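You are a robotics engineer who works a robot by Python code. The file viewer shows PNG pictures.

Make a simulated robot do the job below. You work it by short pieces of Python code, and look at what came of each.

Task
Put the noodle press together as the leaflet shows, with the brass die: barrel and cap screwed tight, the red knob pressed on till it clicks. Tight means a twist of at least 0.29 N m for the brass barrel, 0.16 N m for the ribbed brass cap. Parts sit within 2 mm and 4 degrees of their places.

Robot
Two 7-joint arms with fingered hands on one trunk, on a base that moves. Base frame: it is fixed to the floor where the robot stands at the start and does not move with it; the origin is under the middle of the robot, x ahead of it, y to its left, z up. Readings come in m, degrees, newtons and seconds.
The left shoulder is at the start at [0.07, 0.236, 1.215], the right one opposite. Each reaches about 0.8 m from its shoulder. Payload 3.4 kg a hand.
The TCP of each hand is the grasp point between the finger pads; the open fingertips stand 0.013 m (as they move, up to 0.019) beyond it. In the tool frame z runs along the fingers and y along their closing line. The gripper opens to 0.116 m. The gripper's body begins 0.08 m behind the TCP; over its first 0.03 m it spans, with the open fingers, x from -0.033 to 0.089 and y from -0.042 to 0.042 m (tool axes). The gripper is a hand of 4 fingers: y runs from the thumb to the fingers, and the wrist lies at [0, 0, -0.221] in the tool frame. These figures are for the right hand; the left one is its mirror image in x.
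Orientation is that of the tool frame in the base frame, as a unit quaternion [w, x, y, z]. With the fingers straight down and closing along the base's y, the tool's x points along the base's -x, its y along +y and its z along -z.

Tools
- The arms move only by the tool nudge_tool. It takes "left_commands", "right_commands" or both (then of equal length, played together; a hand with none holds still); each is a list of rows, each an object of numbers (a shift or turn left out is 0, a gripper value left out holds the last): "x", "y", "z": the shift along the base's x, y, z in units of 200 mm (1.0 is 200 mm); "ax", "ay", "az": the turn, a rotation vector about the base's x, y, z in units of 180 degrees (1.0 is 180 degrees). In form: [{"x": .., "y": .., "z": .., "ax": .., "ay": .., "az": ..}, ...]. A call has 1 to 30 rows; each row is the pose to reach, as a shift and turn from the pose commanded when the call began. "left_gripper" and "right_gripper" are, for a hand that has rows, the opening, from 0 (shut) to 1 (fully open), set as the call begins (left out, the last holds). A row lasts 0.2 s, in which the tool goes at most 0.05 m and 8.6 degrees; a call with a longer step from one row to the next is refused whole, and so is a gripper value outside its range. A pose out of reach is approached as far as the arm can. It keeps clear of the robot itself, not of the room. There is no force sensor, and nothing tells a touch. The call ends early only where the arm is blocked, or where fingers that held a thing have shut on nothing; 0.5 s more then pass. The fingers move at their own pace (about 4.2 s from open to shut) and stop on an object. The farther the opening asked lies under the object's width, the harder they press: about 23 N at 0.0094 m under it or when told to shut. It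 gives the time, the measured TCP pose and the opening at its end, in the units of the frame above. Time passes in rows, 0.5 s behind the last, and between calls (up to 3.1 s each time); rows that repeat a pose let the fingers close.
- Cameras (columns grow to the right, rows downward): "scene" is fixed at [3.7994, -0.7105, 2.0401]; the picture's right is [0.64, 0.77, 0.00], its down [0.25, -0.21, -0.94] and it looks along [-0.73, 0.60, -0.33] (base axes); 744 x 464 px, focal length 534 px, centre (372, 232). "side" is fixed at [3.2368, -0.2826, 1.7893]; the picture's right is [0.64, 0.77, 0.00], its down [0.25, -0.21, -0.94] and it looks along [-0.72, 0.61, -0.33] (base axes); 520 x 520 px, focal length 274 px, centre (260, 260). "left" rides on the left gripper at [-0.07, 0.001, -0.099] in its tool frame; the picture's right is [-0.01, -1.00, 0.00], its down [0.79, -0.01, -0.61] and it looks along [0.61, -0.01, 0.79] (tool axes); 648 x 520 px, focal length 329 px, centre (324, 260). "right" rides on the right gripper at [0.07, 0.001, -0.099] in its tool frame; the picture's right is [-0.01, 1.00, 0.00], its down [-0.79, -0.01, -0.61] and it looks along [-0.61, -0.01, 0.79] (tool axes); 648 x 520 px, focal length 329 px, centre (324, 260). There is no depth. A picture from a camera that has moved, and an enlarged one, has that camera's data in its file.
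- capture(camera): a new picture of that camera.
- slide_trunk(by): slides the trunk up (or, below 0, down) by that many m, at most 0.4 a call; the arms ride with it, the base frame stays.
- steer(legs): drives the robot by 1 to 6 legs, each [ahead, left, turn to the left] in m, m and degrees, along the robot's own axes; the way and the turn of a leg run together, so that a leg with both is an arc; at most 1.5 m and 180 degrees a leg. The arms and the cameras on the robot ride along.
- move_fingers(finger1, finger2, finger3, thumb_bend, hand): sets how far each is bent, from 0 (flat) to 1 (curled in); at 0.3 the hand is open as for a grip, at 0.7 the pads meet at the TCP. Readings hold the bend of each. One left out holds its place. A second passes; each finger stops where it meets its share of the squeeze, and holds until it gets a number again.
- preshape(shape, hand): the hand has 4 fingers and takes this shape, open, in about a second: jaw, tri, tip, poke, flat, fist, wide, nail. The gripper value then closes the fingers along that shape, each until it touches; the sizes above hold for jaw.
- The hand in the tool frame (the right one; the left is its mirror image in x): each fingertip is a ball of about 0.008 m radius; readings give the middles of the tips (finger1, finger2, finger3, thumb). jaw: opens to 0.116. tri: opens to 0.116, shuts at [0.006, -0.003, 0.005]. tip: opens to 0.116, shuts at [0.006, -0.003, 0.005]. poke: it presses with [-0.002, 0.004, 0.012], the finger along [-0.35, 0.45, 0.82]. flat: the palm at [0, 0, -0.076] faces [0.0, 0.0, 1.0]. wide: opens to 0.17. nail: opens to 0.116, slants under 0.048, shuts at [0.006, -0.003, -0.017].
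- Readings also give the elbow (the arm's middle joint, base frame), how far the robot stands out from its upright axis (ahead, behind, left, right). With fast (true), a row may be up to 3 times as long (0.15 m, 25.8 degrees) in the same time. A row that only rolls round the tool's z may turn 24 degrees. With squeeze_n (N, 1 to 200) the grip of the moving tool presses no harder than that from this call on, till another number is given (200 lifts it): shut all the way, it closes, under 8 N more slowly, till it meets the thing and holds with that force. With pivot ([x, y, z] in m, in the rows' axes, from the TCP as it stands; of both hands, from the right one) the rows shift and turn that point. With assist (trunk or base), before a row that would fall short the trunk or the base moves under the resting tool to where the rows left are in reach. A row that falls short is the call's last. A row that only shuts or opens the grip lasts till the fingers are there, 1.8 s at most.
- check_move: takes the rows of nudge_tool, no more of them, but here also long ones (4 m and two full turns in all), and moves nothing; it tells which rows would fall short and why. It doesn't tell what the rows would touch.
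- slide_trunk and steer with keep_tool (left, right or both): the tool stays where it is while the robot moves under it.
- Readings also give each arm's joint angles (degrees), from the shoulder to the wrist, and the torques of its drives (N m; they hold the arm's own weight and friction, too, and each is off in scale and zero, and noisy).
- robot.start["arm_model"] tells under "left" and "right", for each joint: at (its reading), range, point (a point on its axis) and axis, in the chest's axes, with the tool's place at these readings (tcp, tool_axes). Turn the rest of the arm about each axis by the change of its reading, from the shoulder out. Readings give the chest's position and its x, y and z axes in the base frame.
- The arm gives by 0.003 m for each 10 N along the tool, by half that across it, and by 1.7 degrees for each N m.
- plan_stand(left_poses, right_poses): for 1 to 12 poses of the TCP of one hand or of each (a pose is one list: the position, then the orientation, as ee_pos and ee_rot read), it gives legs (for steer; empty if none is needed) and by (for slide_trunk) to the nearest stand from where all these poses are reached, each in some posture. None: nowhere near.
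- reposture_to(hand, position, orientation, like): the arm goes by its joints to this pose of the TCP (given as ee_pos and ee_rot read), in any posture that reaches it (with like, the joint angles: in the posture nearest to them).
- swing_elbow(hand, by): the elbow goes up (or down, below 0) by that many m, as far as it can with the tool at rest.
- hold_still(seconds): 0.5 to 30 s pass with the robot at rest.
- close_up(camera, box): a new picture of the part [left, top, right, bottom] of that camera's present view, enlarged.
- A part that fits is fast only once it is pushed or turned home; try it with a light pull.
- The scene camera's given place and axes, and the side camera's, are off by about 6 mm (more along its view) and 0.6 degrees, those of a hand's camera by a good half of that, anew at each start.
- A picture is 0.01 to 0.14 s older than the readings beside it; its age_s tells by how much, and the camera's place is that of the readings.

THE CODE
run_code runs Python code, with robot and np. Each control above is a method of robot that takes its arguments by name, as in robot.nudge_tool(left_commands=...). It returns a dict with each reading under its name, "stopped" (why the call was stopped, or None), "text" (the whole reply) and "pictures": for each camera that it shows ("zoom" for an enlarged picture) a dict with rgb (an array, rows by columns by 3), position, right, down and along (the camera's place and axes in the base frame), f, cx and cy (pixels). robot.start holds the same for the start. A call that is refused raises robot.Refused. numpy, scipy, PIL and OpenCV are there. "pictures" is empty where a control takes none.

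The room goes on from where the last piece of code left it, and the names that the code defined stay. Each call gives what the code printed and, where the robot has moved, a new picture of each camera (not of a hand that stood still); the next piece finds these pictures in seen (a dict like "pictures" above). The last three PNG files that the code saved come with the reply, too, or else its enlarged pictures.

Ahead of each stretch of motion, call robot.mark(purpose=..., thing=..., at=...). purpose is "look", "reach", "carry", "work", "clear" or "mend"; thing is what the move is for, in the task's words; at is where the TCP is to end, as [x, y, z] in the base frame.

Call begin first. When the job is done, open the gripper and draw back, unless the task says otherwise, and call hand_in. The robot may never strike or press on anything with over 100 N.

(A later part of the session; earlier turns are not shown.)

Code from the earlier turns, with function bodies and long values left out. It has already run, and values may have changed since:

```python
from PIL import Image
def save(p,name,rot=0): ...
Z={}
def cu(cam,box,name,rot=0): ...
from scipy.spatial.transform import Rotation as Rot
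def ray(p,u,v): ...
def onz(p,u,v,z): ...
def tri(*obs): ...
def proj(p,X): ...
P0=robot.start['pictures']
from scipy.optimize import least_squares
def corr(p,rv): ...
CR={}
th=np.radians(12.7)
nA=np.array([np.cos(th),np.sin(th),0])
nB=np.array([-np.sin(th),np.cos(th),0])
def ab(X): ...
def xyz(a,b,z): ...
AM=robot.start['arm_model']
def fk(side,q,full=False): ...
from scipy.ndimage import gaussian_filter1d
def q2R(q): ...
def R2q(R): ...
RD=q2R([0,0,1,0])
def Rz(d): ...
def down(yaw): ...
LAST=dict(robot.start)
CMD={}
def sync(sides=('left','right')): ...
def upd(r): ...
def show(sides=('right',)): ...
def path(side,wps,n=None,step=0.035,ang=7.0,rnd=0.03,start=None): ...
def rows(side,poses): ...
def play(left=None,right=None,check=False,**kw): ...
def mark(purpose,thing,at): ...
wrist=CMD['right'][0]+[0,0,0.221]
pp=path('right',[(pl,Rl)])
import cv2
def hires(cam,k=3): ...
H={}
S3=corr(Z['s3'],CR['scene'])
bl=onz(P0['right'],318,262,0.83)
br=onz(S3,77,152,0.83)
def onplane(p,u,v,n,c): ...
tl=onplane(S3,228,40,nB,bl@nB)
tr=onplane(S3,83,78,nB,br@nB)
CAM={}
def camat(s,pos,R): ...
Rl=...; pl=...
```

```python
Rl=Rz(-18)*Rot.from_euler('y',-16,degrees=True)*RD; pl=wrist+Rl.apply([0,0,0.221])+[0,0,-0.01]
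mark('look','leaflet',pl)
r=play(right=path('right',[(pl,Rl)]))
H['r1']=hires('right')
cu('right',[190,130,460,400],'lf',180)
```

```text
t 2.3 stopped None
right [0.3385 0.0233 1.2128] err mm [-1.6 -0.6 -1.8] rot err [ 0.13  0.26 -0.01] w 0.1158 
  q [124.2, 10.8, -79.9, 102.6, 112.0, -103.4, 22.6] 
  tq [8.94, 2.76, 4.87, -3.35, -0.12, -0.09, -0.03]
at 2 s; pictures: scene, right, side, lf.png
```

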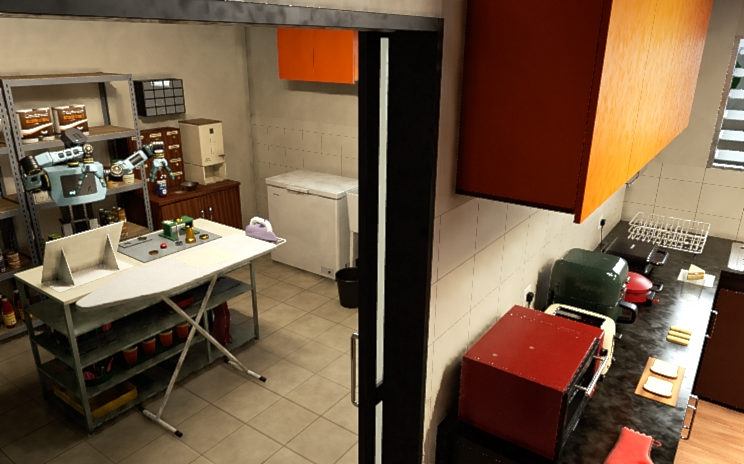

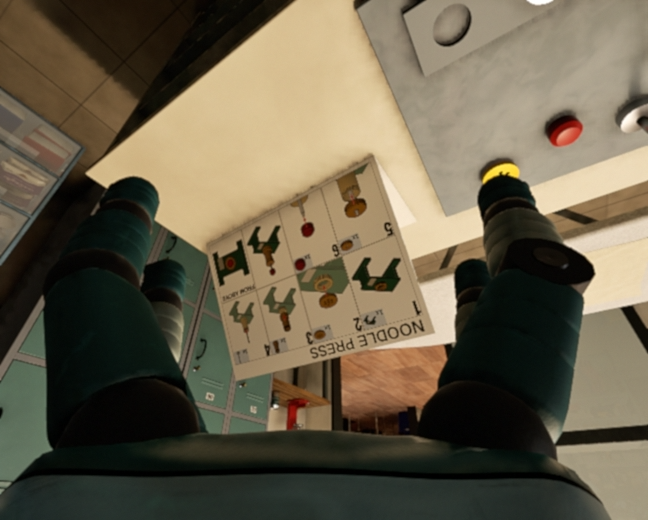

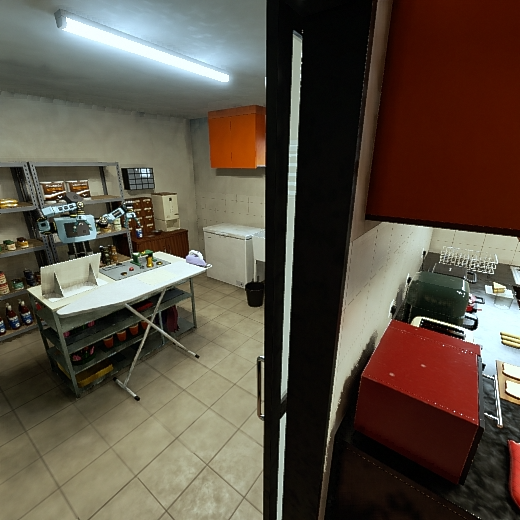

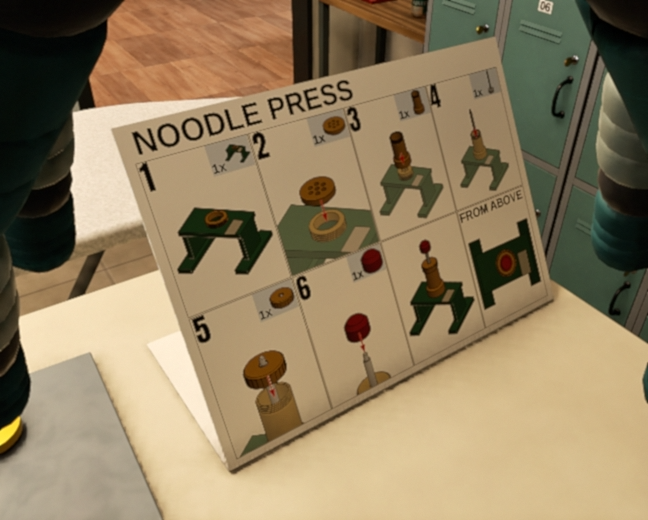

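```python
h6=hires('right',6)
lf=Z['lf']
def tohi(u,v): u=647-u; v=519-v; return [(u-lf['cx'])/lf['f']*h6['f']+h6['cx'],(v-lf['cy'])/lf['f']*h6['f']+h6['cy']]
src=np.float32([tohi(112,128),tohi(496,38),tohi(554,299),tohi(230,471)])
M=cv2.getPerspectiveTransform(src,np.float32([[0,0],[1600,0],[1600,1130],[0,1130]]))
Image.fromarray(cv2.warpPerspective(h6['rgb'],M,(1600,1130))).save('leaf.png')
```

```text
at 2 s; pictures: leaf.png
```

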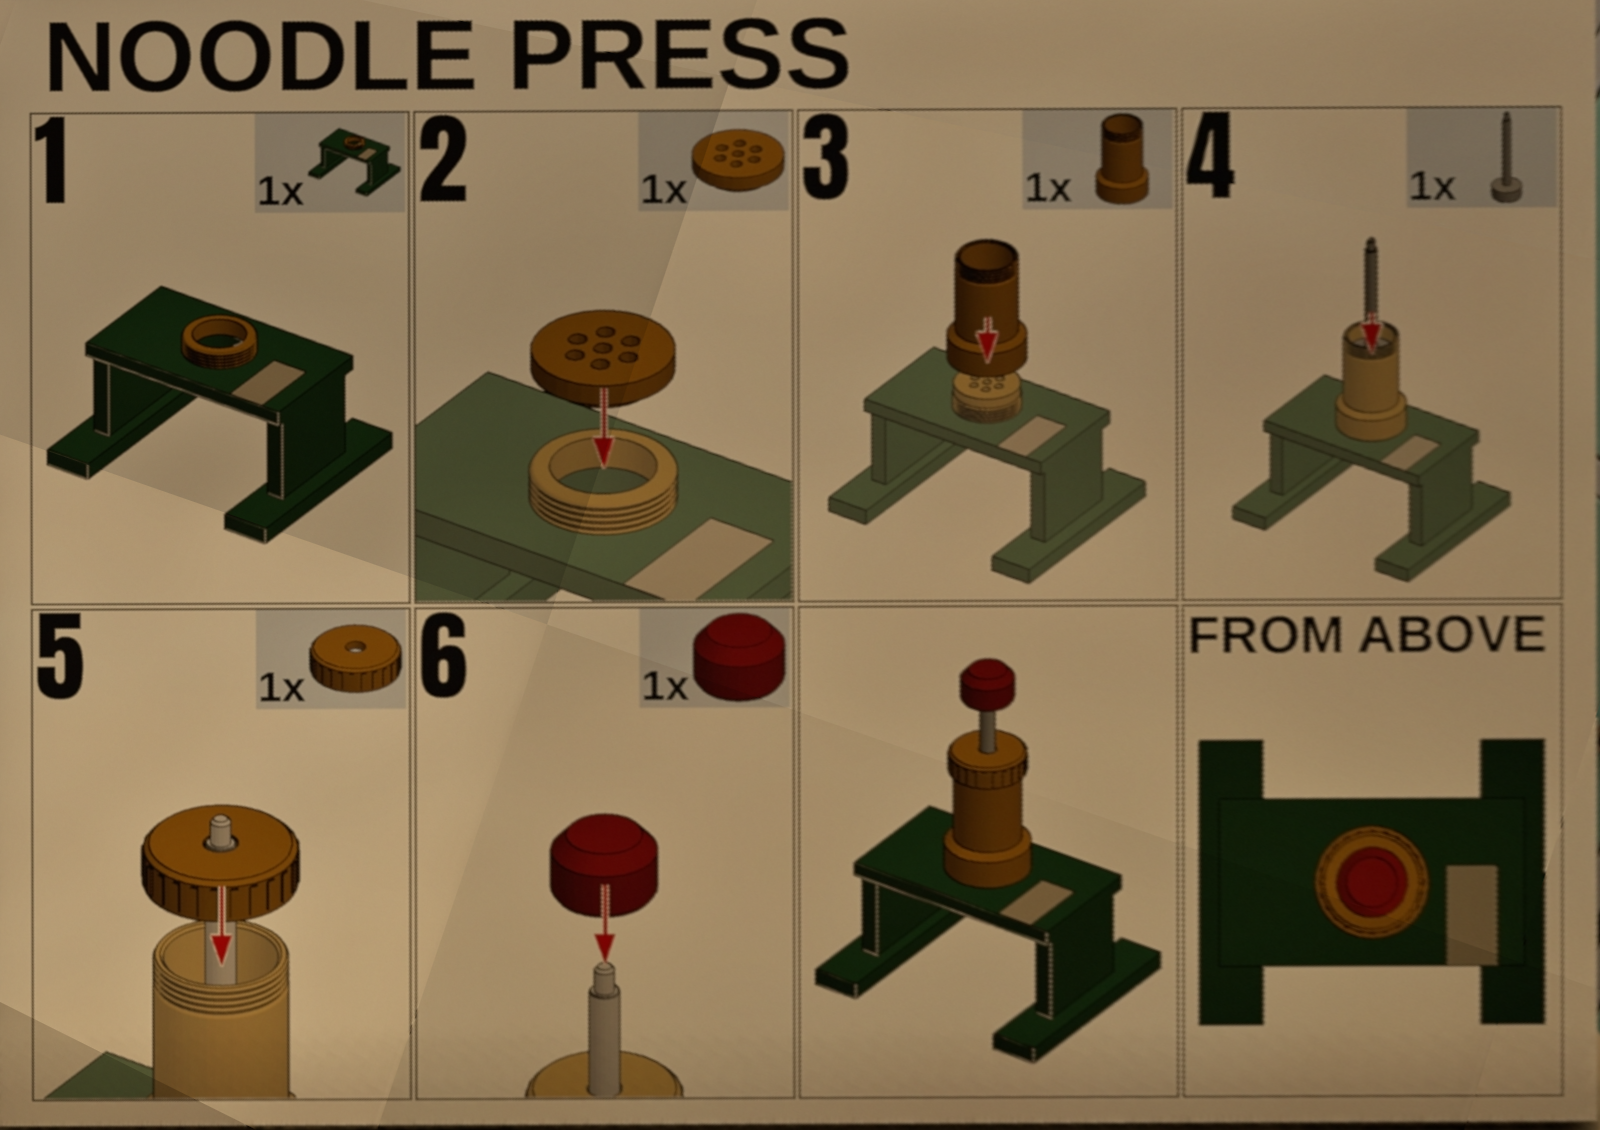

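```python
def ik(side,pos,R,chest,hd,q0=None,tries=12,w=0.004):
    Rc=Rz(hd); p=Rc.inv().apply(np.asarray(pos)-chest); Rt=(Rc.inv()*R).as_matrix()
    rg=np.array(AM[side]['range']); mid=rg.mean(1); hw=(rg[:,1]-rg[:,0])/2
    def f(q):
        a,b=fk(side,q); return np.r_[(a-p)*10,Rot.from_matrix(b@Rt.T).as_rotvec()*2,w*((q-mid)/hw)**3 if q0 is None else w*(q-q0)/60]
    rs=np.random.RandomState(0); out=[]
    for t in range(tries):
        x0=np.clip(np.array(q0 if q0 is not None else LAST[side+'_joint angles'])+(rs.randn(7)*50 if t else 0),rg[:,0]+1,rg[:,1]-1)
        s=least_squares(f,x0,bounds=(rg[:,0],rg[:,1]),max_nfev=80); out.append((s.cost,np.linalg.norm(s.fun[:6])/10,s.x))
    out.sort(key=lambda x:x[0]); return out
def Rhold(tilt,yaw=0):
    # fingers point along -B (turned by yaw) and down by tilt; camera (tool -x) underneath
    h=Rz(yaw).apply(-nB); z=h*np.cos(np.radians(tilt))+np.array([0,0,-1])*np.sin(np.radians(tilt)); x=h*np.sin(np.radians(tilt))+np.array([0,0,1])*np.cos(np.radians(tilt))
    return Rot.from_matrix(np.c_[x,np.cross(z,x),z])
import time; t0=time.time()
for rel,a0,b0,dz in((22,0.05,0.46,-0.08),):
    ch=xyz(a0,b0,1.2138+dz); hd=12.7+rel
    for nm,p,R in(('die',xyz(.717,.067,.845),down(0)),('knob',xyz(.667,.164,.85),down(0)),('pl',xyz(.695,.255,.95),down(12)),('bar',xyz(.7115,.329,.91),down(100)),('cap',xyz(.7207,.425,.845),down(100)),('col',xyz(.544,.36,.96),down(12)),('col',xyz(.544,.36,1.02),down(100)),('hi',xyz(.544,.36,1.18),down(12))):
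        o=ik('right',p,R,ch,hd,tries=1)[0]; print(nm,round(o[1],4),o[2].round())
    for tilt in(35,45,55):
        o=ik('left',xyz(.544,.43,.912),Rhold(tilt),ch,hd,tries=5)
        print(tilt,[(round(x[1],4),x[2].round().tolist()) for x in o[:4]])
print(time.time()-t0)
```

```text
die 0.0 [ 73.  66. -76.  45.  86. -84. -77.]
knob 0.0 [ 72.  76. -78.  80.  87. -83. -52.]
pl 0.0 [ 97.  62. -94.  75.  92. -94. -55.]
bar 0.0 [  91.   50.  -92.   67.   91.  -89. -138.]
cap 0.0 [  82.   31.  -87.   50.   85.  -84. -136.]
col 0.0 [102.  68. -95. 115.  97. -94. -20.]
col 0.0 [ 113.   66.  -97.  112.  104.  -99. -109.]
hi 0.0 [ 138.   53. -104.   91.  120. -113.  -26.]
35 [(np.float64(0.0), [74.0, -2.0, -83.0, 57.0, -57.0, 60.0, 20.0]), (np.float64(0.1658), [-66.0, 147.0, 57.0, 116.0, -16.0, 16.0, 8.0]), (np.float64(0.1658), [-66.0, 147.0, 57.0, 116.0, -16.0, 16.0, 8.0]), (np.float64(0.1658), [-66.0, 147.0, 57.0, 116.0, -16.0, 16.0, 8.0])]
45 [(np.float64(0.0), [78.0, -5.0, -85.0, 57.0, -65.0, 63.0, 29.0]), (np.float64(0.1683), [-66.0, 147.0, 59.0, 116.0, -38.0, 18.0, 27.0]), (np.float64(0.1683), [-66.0, 147.0, 59.0, 116.0, -38.0, 18.0, 27.0]), (np.float64(0.1683), [-66.0, 147.0, 59.0, 116.0, -38.0, 18.0, 27.0])]
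55 [(np.float64(0.0), [83.0, -9.0, -88.0, 54.0, -70.0, 67.0, 35.0]), (np.float64(0.0), [83.0, -9.0, -88.0, 54.0, -70.0, 67.0, 35.0]), (np.float64(0.1743), [-66.0, 147.0, 61.0, 117.0, -53.0, 21.0, 41.0]), (np.float64(0.1743), [-66.0, 147.0, 61.0, 117.0, -53.0, 21.0, 41.0])]
1.1789381504058838
at 2 s; pictures: none, as the robot has not moved
```

```python
goal=xyz(0.04,0.445,0); x0,y0,h0=LAST['robot x, y, heading']
d=Rz(-h0).apply(goal-[x0,y0,0]); hd=36.7
endp=goal+Rz(hd).apply(CMD['right'][0])+[0,0,-0.08]
mark('reach','brass die',endp)
r=robot.steer(legs=[[float(d[0]),float(d[1]),0],[0,0,hd-h0]]); upd(r); print(r['text'])
print('goal',goal, 'is',ab(np.r_[LAST['robot x, y, heading'][:2],0]))
if not r['stopped']:
    H['r2']=hires('right')
    r=robot.slide_trunk(by=-0.08); upd(r); print(r['text'])
sync()
H['r3']=hires('right'); save(H['r3'],'h.png')
```

```text
t: 7.0
left_ee_pos: [-0.0975, 0.9954, 1.1875]
left_ee_rot: [0.001, -0.314, 0.949, -0.003]
left_grip_width: 0.116
left_shape: jaw
left_bend: [0.3, 0.3, 0.3, 0.3]
left_fingertips: [[-0.019, 0.0662, 0.0054], [0.0192, 0.0662, 0.0053], [0.0189, -0.0657, 0.0052], [-0.0195, -0.0661, 0.0054]]
left_joint angles: [43.9, 117.9, -21.2, 112.3, -60.8, 104.9, -79.4]
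left_joint torques: [1.73, 6.91, 3.92, -2.28, -0.01, -0.14, 0.05]
left_elbow: [-0.3459, 0.8389, 1.3206]
right_ee_pos: [0.1944, 0.6724, 1.2138]
right_ee_rot: [0.134, -0.159, 0.978, 0.02]
right_grip_width: 0.1158
right_shape: jaw
right_bend: [0.3, 0.3, 0.3, 0.3]
right_fingertips: [[0.0185, 0.0657, 0.0042], [-0.0184, 0.0661, 0.0052], [-0.0193, -0.0662, 0.0056], [0.019, -0.0661, 0.0048]]
right_joint angles: [124.2, 10.9, -79.8, 102.6, 112.0, -103.5, 22.5]
right_joint torques: [8.99, 2.5, 4.81, -3.59, -0.15, -0.04, -0.1]
right_elbow: [0.3282, 0.4187, 1.3759]
trunk travel left (down, up): [-0.722, 0.218]
robot x, y, heading: [-0.0653, 0.4541, 36.6]
stands out: [0.393, 0.263, 0.553, 0.311]
chest position: [-0.0644, 0.4541, 1.2152]
chest axes: [[0.8028, 0.5963, -0.0013], [-0.5963, 0.8028, -0.0022], [-0.0003, 0.0025, 1.0]]
goal [-0.0588  0.4429  0.    ] is [0.0361 0.4573 0.    ]
t: 8.4
left_ee_pos: [-0.0955, 0.9942, 1.1098]
left_ee_rot: [0.0, -0.314, 0.949, -0.002]
left_grip_width: 0.116
left_shape: jaw
left_bend: [0.3, 0.3, 0.3, 0.3]
left_fingertips: [[-0.019, 0.0662, 0.0054], [0.0192, 0.0662, 0.0053], [0.0189, -0.0657, 0.0052], [-0.0195, -0.0661, 0.0054]]
left_joint angles: [43.9, 117.9, -21.1, 112.2, -60.7, 105.1, -79.4]
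left_joint torques: [2.51, 7.64, 3.6, -1.95, 0.01, -0.25, 0.03]
left_elbow: [-0.3457, 0.8402, 1.24]
right_ee_pos: [0.1944, 0.6729, 1.1348]
right_ee_rot: [0.134, -0.159, 0.978, 0.021]
right_grip_width: 0.1158
right_shape: jaw
right_bend: [0.3, 0.3, 0.3, 0.3]
right_fingertips: [[0.0185, 0.0657, 0.0042], [-0.0184, 0.0661, 0.0052], [-0.0193, -0.0662, 0.0056], [0.019, -0.0661, 0.0048]]
right_joint angles: [124.3, 10.9, -79.8, 102.5, 112.1, -103.5, 22.5]
right_joint torques: [9.68, 1.96, 4.79, -3.57, -0.17, -0.05, -0.04]
right_elbow: [0.3296, 0.4205, 1.2935]
trunk travel left (down, up): [-0.642, 0.298]
robot x, y, heading: [-0.0653, 0.4541, 36.6]
stands out: [0.393, 0.263, 0.552, 0.311]
chest position: [-0.0637, 0.4543, 1.1343]
chest axes: [[0.8028, 0.5962, -0.0019], [-0.5962, 0.8028, -0.0018], [0.0005, 0.0026, 1.0]]
at 8 s; pictures: scene, right, left, side, h.png
```

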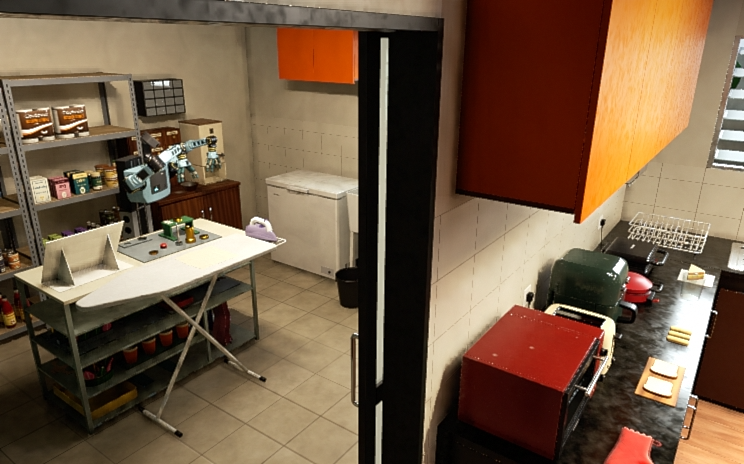

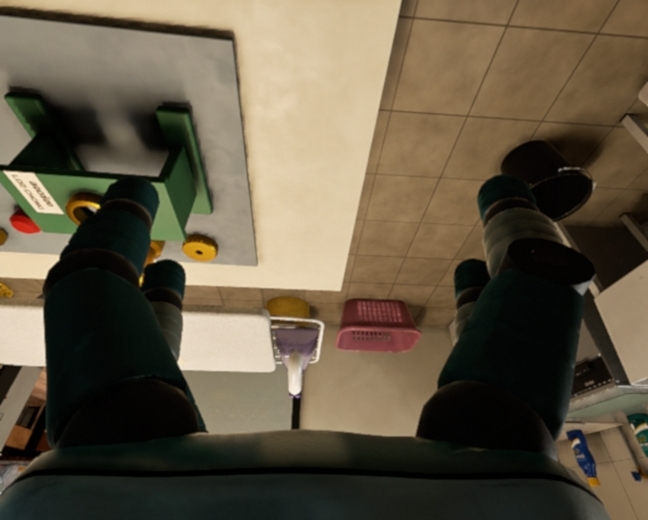

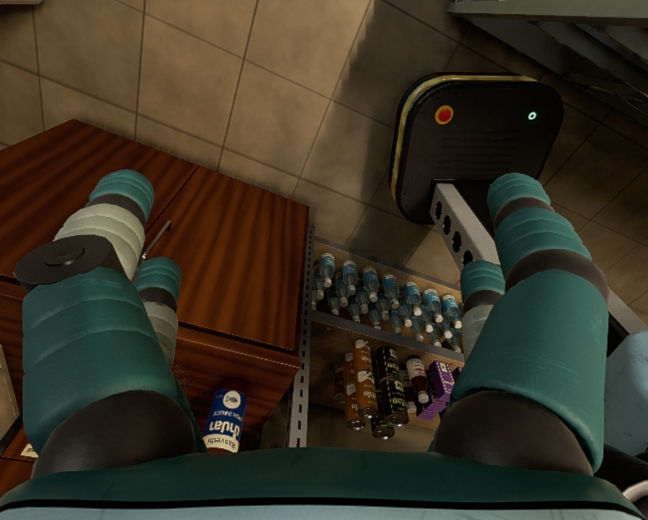

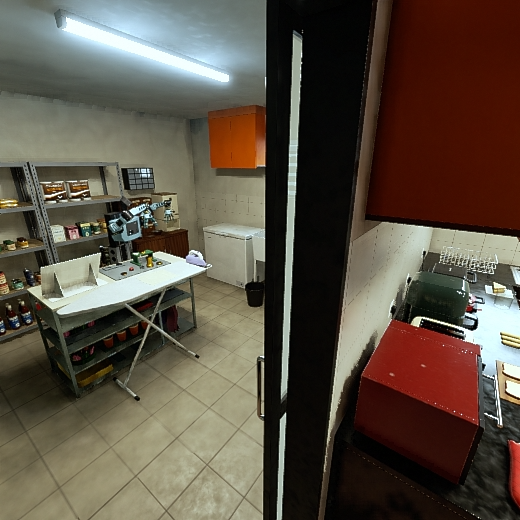

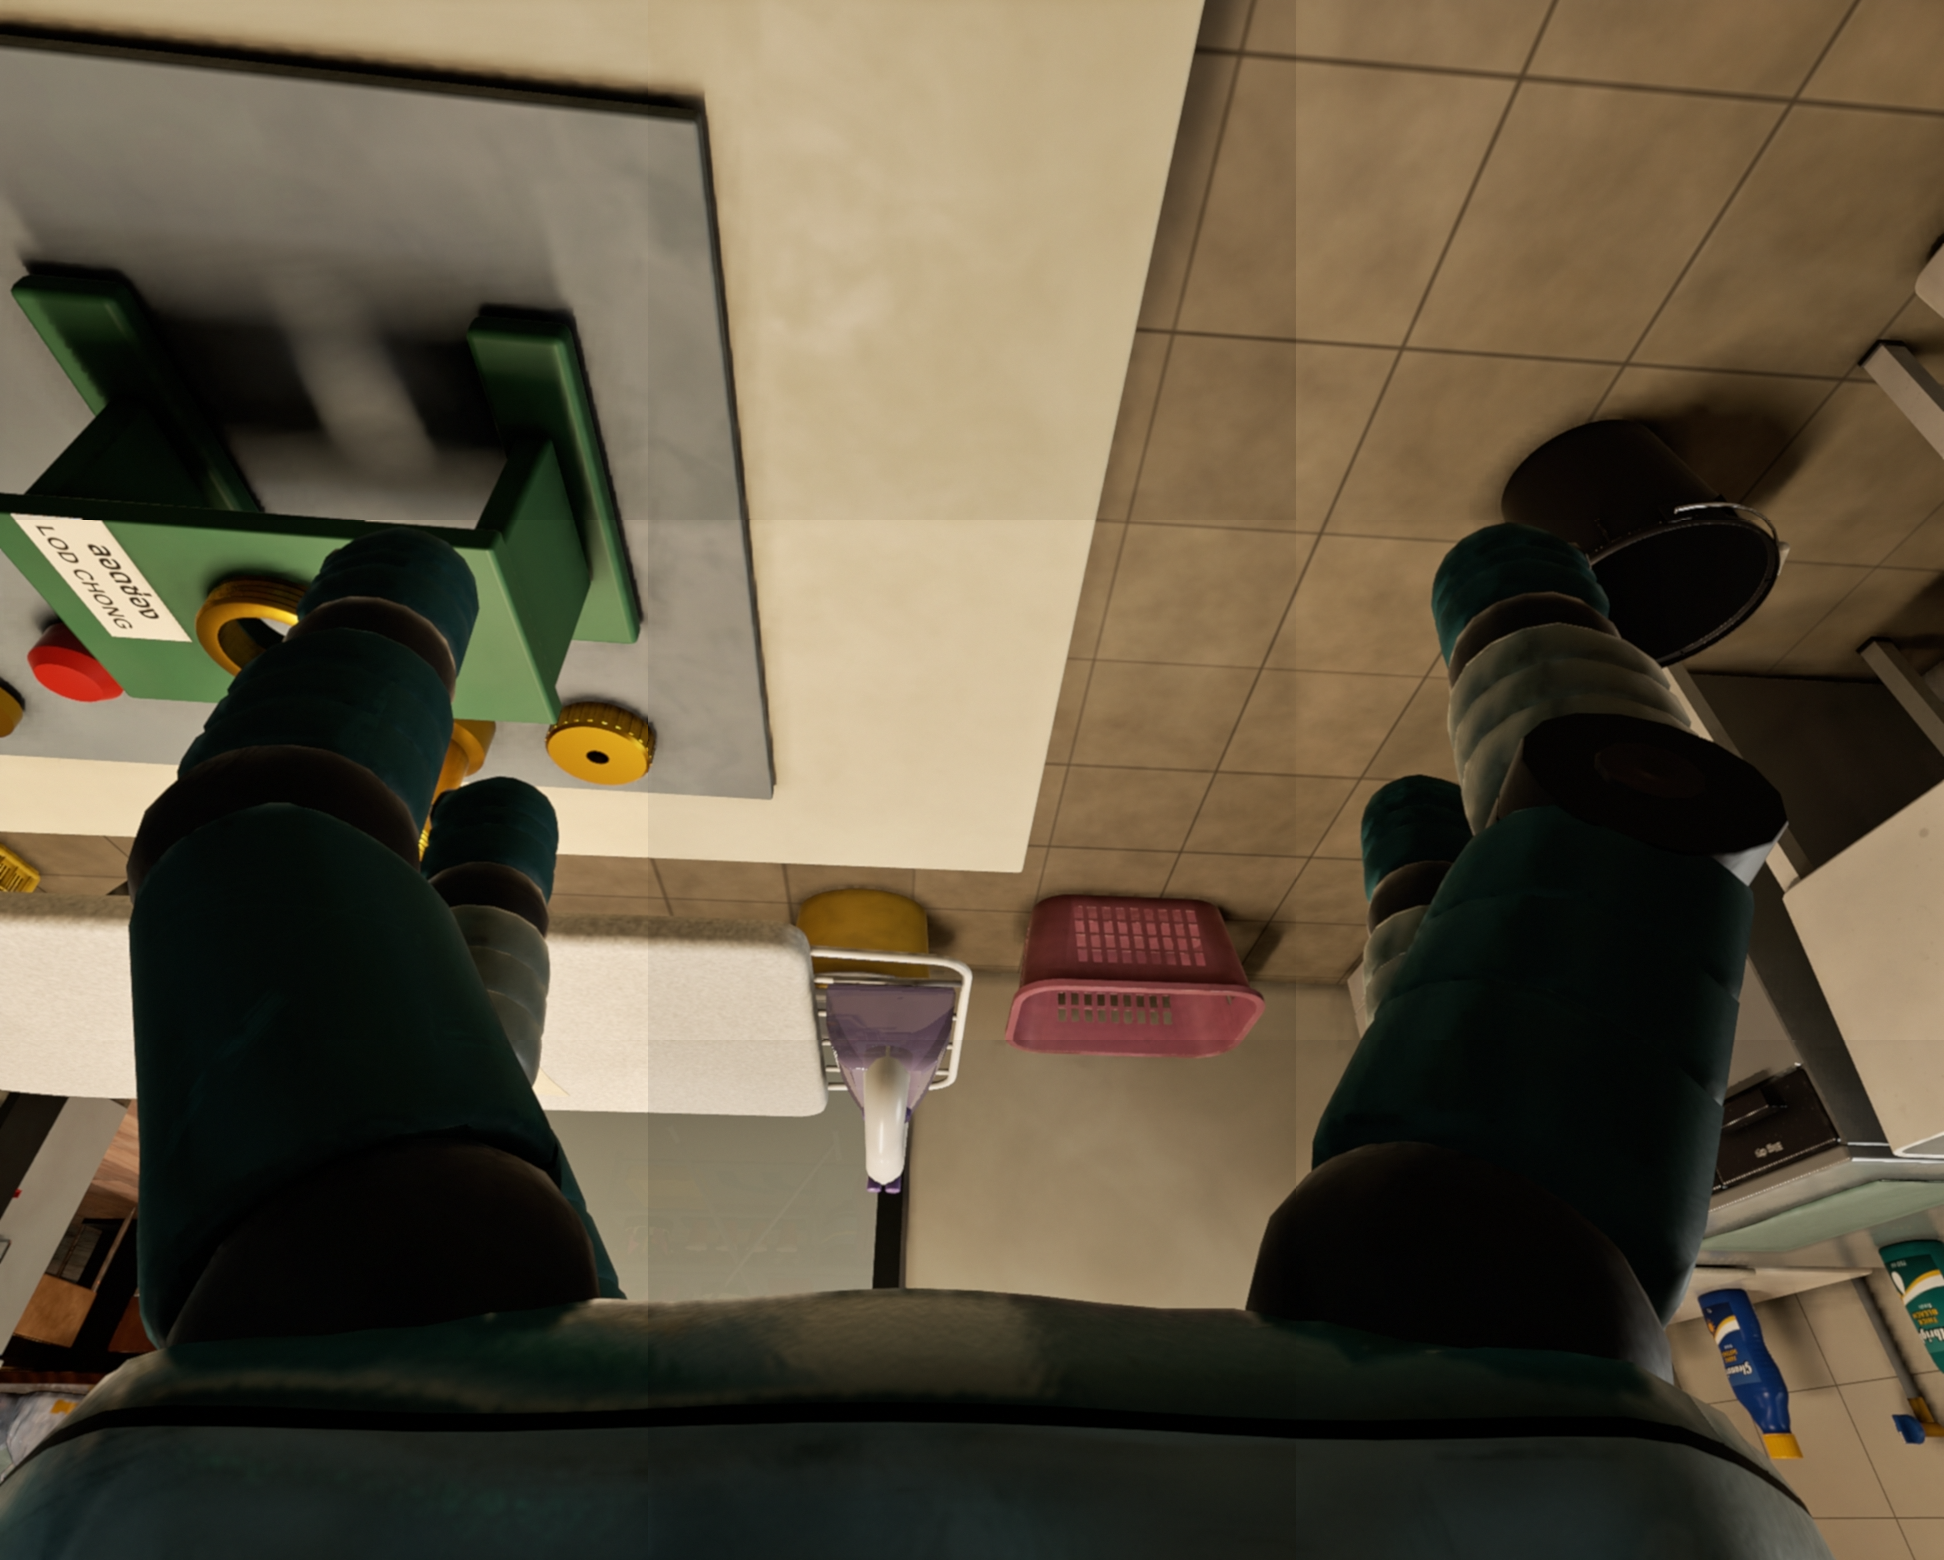

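```python
for a,b in(((1772,619),(11,514)),((1848,606),(103,521)),((1810,720),(191,641)),((1741,730),(112,636)),((1835,835),(597,757))):
    X,e=tri((H['r0'],*a),(H['r3'],*b)); print(ab(X),e)
zt=0.932
for nm,uv in dict(nl=(490,548),fl=(555,722),fr=(130,696)).items(): print(nm,ab(onz(H['r3'],*uv,zt)))
print('mat',ab(onz(H['r3'],697,123,0.833)),ab(onz(H['r3'],772,798,0.833)))
pR=xyz(0.53,0.31,1.07); RR=down(8)
RH=Rhold(45); pL=xyz(0.544,0.43,0.915)-RH.apply([0,0,0.11])
pl_=path('left',[(xyz(0.38,0.78,1.06),Rot.from_rotvec(0.5*(RH*CMD['left'][1].inv()).as_rotvec())*CMD['left'][1]),(pL,RH)],rnd=0.15,step=0.04)
pr_=path('right',[(pR,RR)],n=13); pr_=pr_+[pr_[-1]]*(len(pl_)-len(pr_))
print(len(pl_))
r=play(left=pl_,right=pr_,check=True); print([k for k in r])
```

```text
[0.4962 0.289  0.9292] [0.0001, 0.0001]
[0.4966 0.3192 0.9293] [0.0001, 0.0001]
[0.5564 0.3186 0.9298] [0.0005, 0.0005]
[0.5559 0.289  0.9296] [0.0001, 0.0001]
[0.7255 0.4253 0.8483] [0.0002, 0.0002]
nl [0.494  0.4529 0.932 ]
fl [0.5911 0.4529 0.932 ]
fr [0.59   0.2781 0.932 ]
mat [0.3868 0.5236 0.833 ] [0.7792 0.523  0.833 ]
18
left hand would fall short: row 12, 13, 14, 15, 16, 17, 18 (row 12: joint 1, 2 at its end (1 is at the shoulder); short by 0.018 m and 2.0 degrees; another posture of the arm reaches the last pose; with assist the robot looks for a place from which the rows are in reach)
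left fingertips at the last pose, as now bent (base frame): [[0.352, 0.609, 0.975], [0.358, 0.583, 1.002], [0.487, 0.612, 1.002], [0.481, 0.638, 0.975]]
right fingertips at the last pose, as now bent (base frame): [[0.421, 0.48, 1.065], [0.459, 0.486, 1.065], [0.478, 0.355, 1.065], [0.44, 0.35, 1.064]]
['stopped', 'text', 'left hand would fall short', 'left fingertips at the last pose, as now bent (base frame)', 'right fingertips at the last pose, as now bent (base frame)', 'pictures']
at 8 s; pictures: scene, side
```

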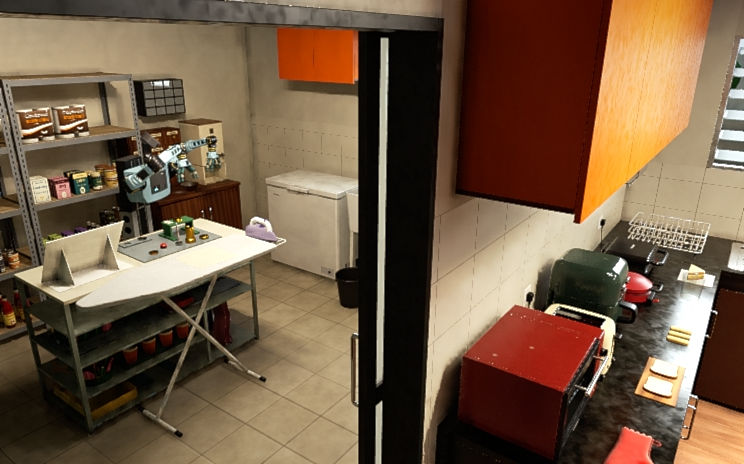

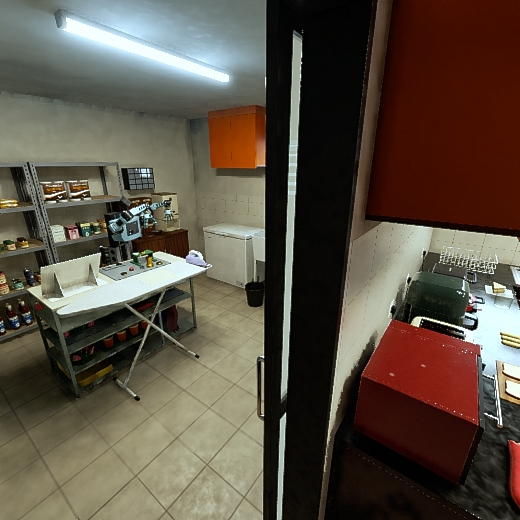

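```python
def chest(): return np.array(LAST['chest position']),LAST['robot x, y, heading'][2]
def fkw(side,q,full=False):
    ch,hd=chest(); p,R,P=fk(side,q,True)
    if full: return [ch+Rz(hd).apply(x[0]) for x in P]
    return ch+Rz(hd).apply(p),Rz(hd)*Rot.from_matrix(R)
o=ik('left',pL,RH,*chest(),q0=np.array([78,5,-85,57,-65,63,29.]),tries=1)[0]; print(o)
qa=np.array(LAST['left_joint angles']); qb=o[2]
for f in np.linspace(0,1,7):
    p,R=fkw('left',qa+f*(qb-qa)); print(round(f,2),ab(p),ab(R.apply([0,0,1])).round(2),ab(fkw('left',qa+f*(qb-qa),True)[3]))
def chk(left=None,right=None):
    a={}
    if left is not None: a['left_commands']=rows('left',left)
    if right is not None: a['right_commands']=rows('right',right)
    t=robot.check_move(**a)['text']; return ' | '.join(l for l in t.split('\n') if 'fingertips' not in l)
w=[fkw('left',qa+f*(qb-qa)) for f in (0.2,0.4,0.6,0.8)]+[(pL,RH)]
pl_=path('left',w,rnd=0.1,step=0.04); print(len(pl_),chk(pl_))
```

```text
(np.float64(6.802502816990887e-07), np.float64(5.482178974116451e-07), array([ 85.9579,   0.3919, -79.305 ,  54.0233, -59.5108,  74.7395,  25.4928]))
0.0 [0.1233 0.9887 1.1106] [ 0. -0. -1.] [-0.1526  0.8982  1.2394]
0.17 [0.2067 0.9866 1.0651] [ 0.21 -0.28 -0.94] [-0.109   0.9463  1.1703]
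0.33 [0.305  0.9498 1.0302] [ 0.3  -0.52 -0.8 ] [-0.0359  0.9699  1.1159]
0.5 [0.4028 0.8745 1.0097] [ 0.27 -0.68 -0.68] [0.0535 0.9646 1.0847]
0.67 [0.4821 0.7657 1.0017] [ 0.18 -0.77 -0.62] [0.1434 0.9296 1.0789]
0.83 [0.53   0.6375 0.9987] [ 0.07 -0.77 -0.63] [0.2181 0.8677 1.0942]
1.0 [0.544  0.5078 0.9928] [ 0.   -0.71 -0.71] [0.2657 0.7854 1.1213]
22 every row is in reach
at 8 s; pictures: scene, side
```

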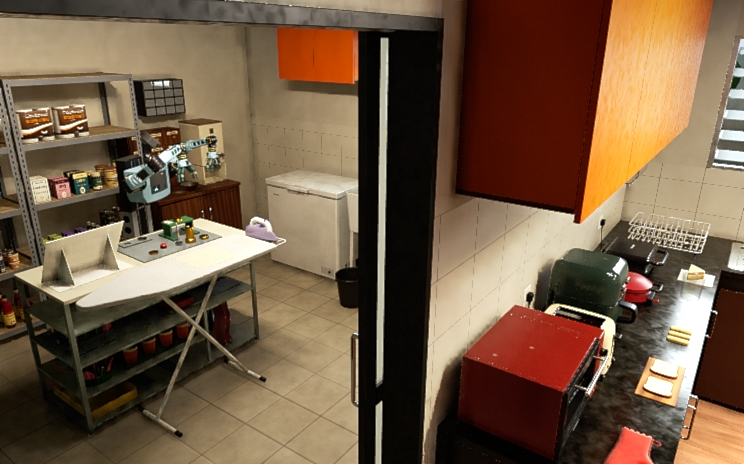

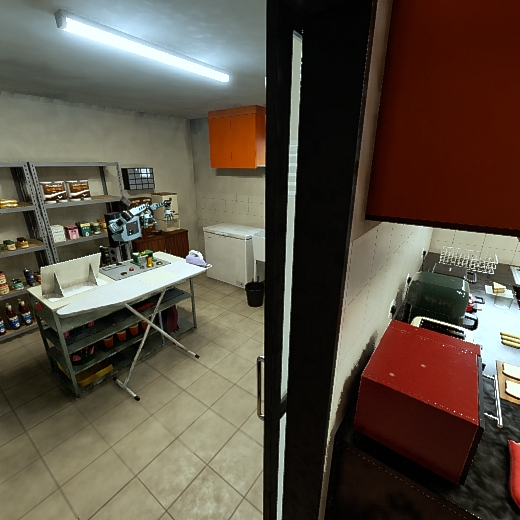

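```python
RR=down(11)
pr_=path('right',[(pR,RR)],n=17); pr_=pr_+[pr_[-1]]*(len(pl_)-len(pr_))
mark('reach','frame of the noodle press (left hand), brass die (right hand)',pL)
r=play(left=pl_,right=pr_)
H['r4']=hires('right'); save(H['r4'],'h.png'); H['l1']=hires('left'); save(H['l1'],'g.png')
```

```text
t 14.8 stopped None
left [0.4192 0.6151 0.9938] err mm [0.1 0.1 1. ] rot err [0.07 0.09 0.01] w 0.116 
  q [75.9, -2.4, -60.0, 55.7, -80.3, 83.8, 29.6] 
  tq [11.83, -1.2, 3.4, 2.26, 0.59, -0.46, -0.02]
right [0.4491 0.4184 1.069 ] err mm [ 0.2 -0.5 -1. ] rot err [ 0.24 -0.09  0.14] w 0.1158 
  q [112.4, 75.5, -85.8, 113.1, 105.9, -111.0, -23.7] 
  tq [7.33, -3.58, 5.21, -1.87, 0.07, 0.03, -0.04]
at 15 s; pictures: scene, right, left, side, h.png, g.png
```

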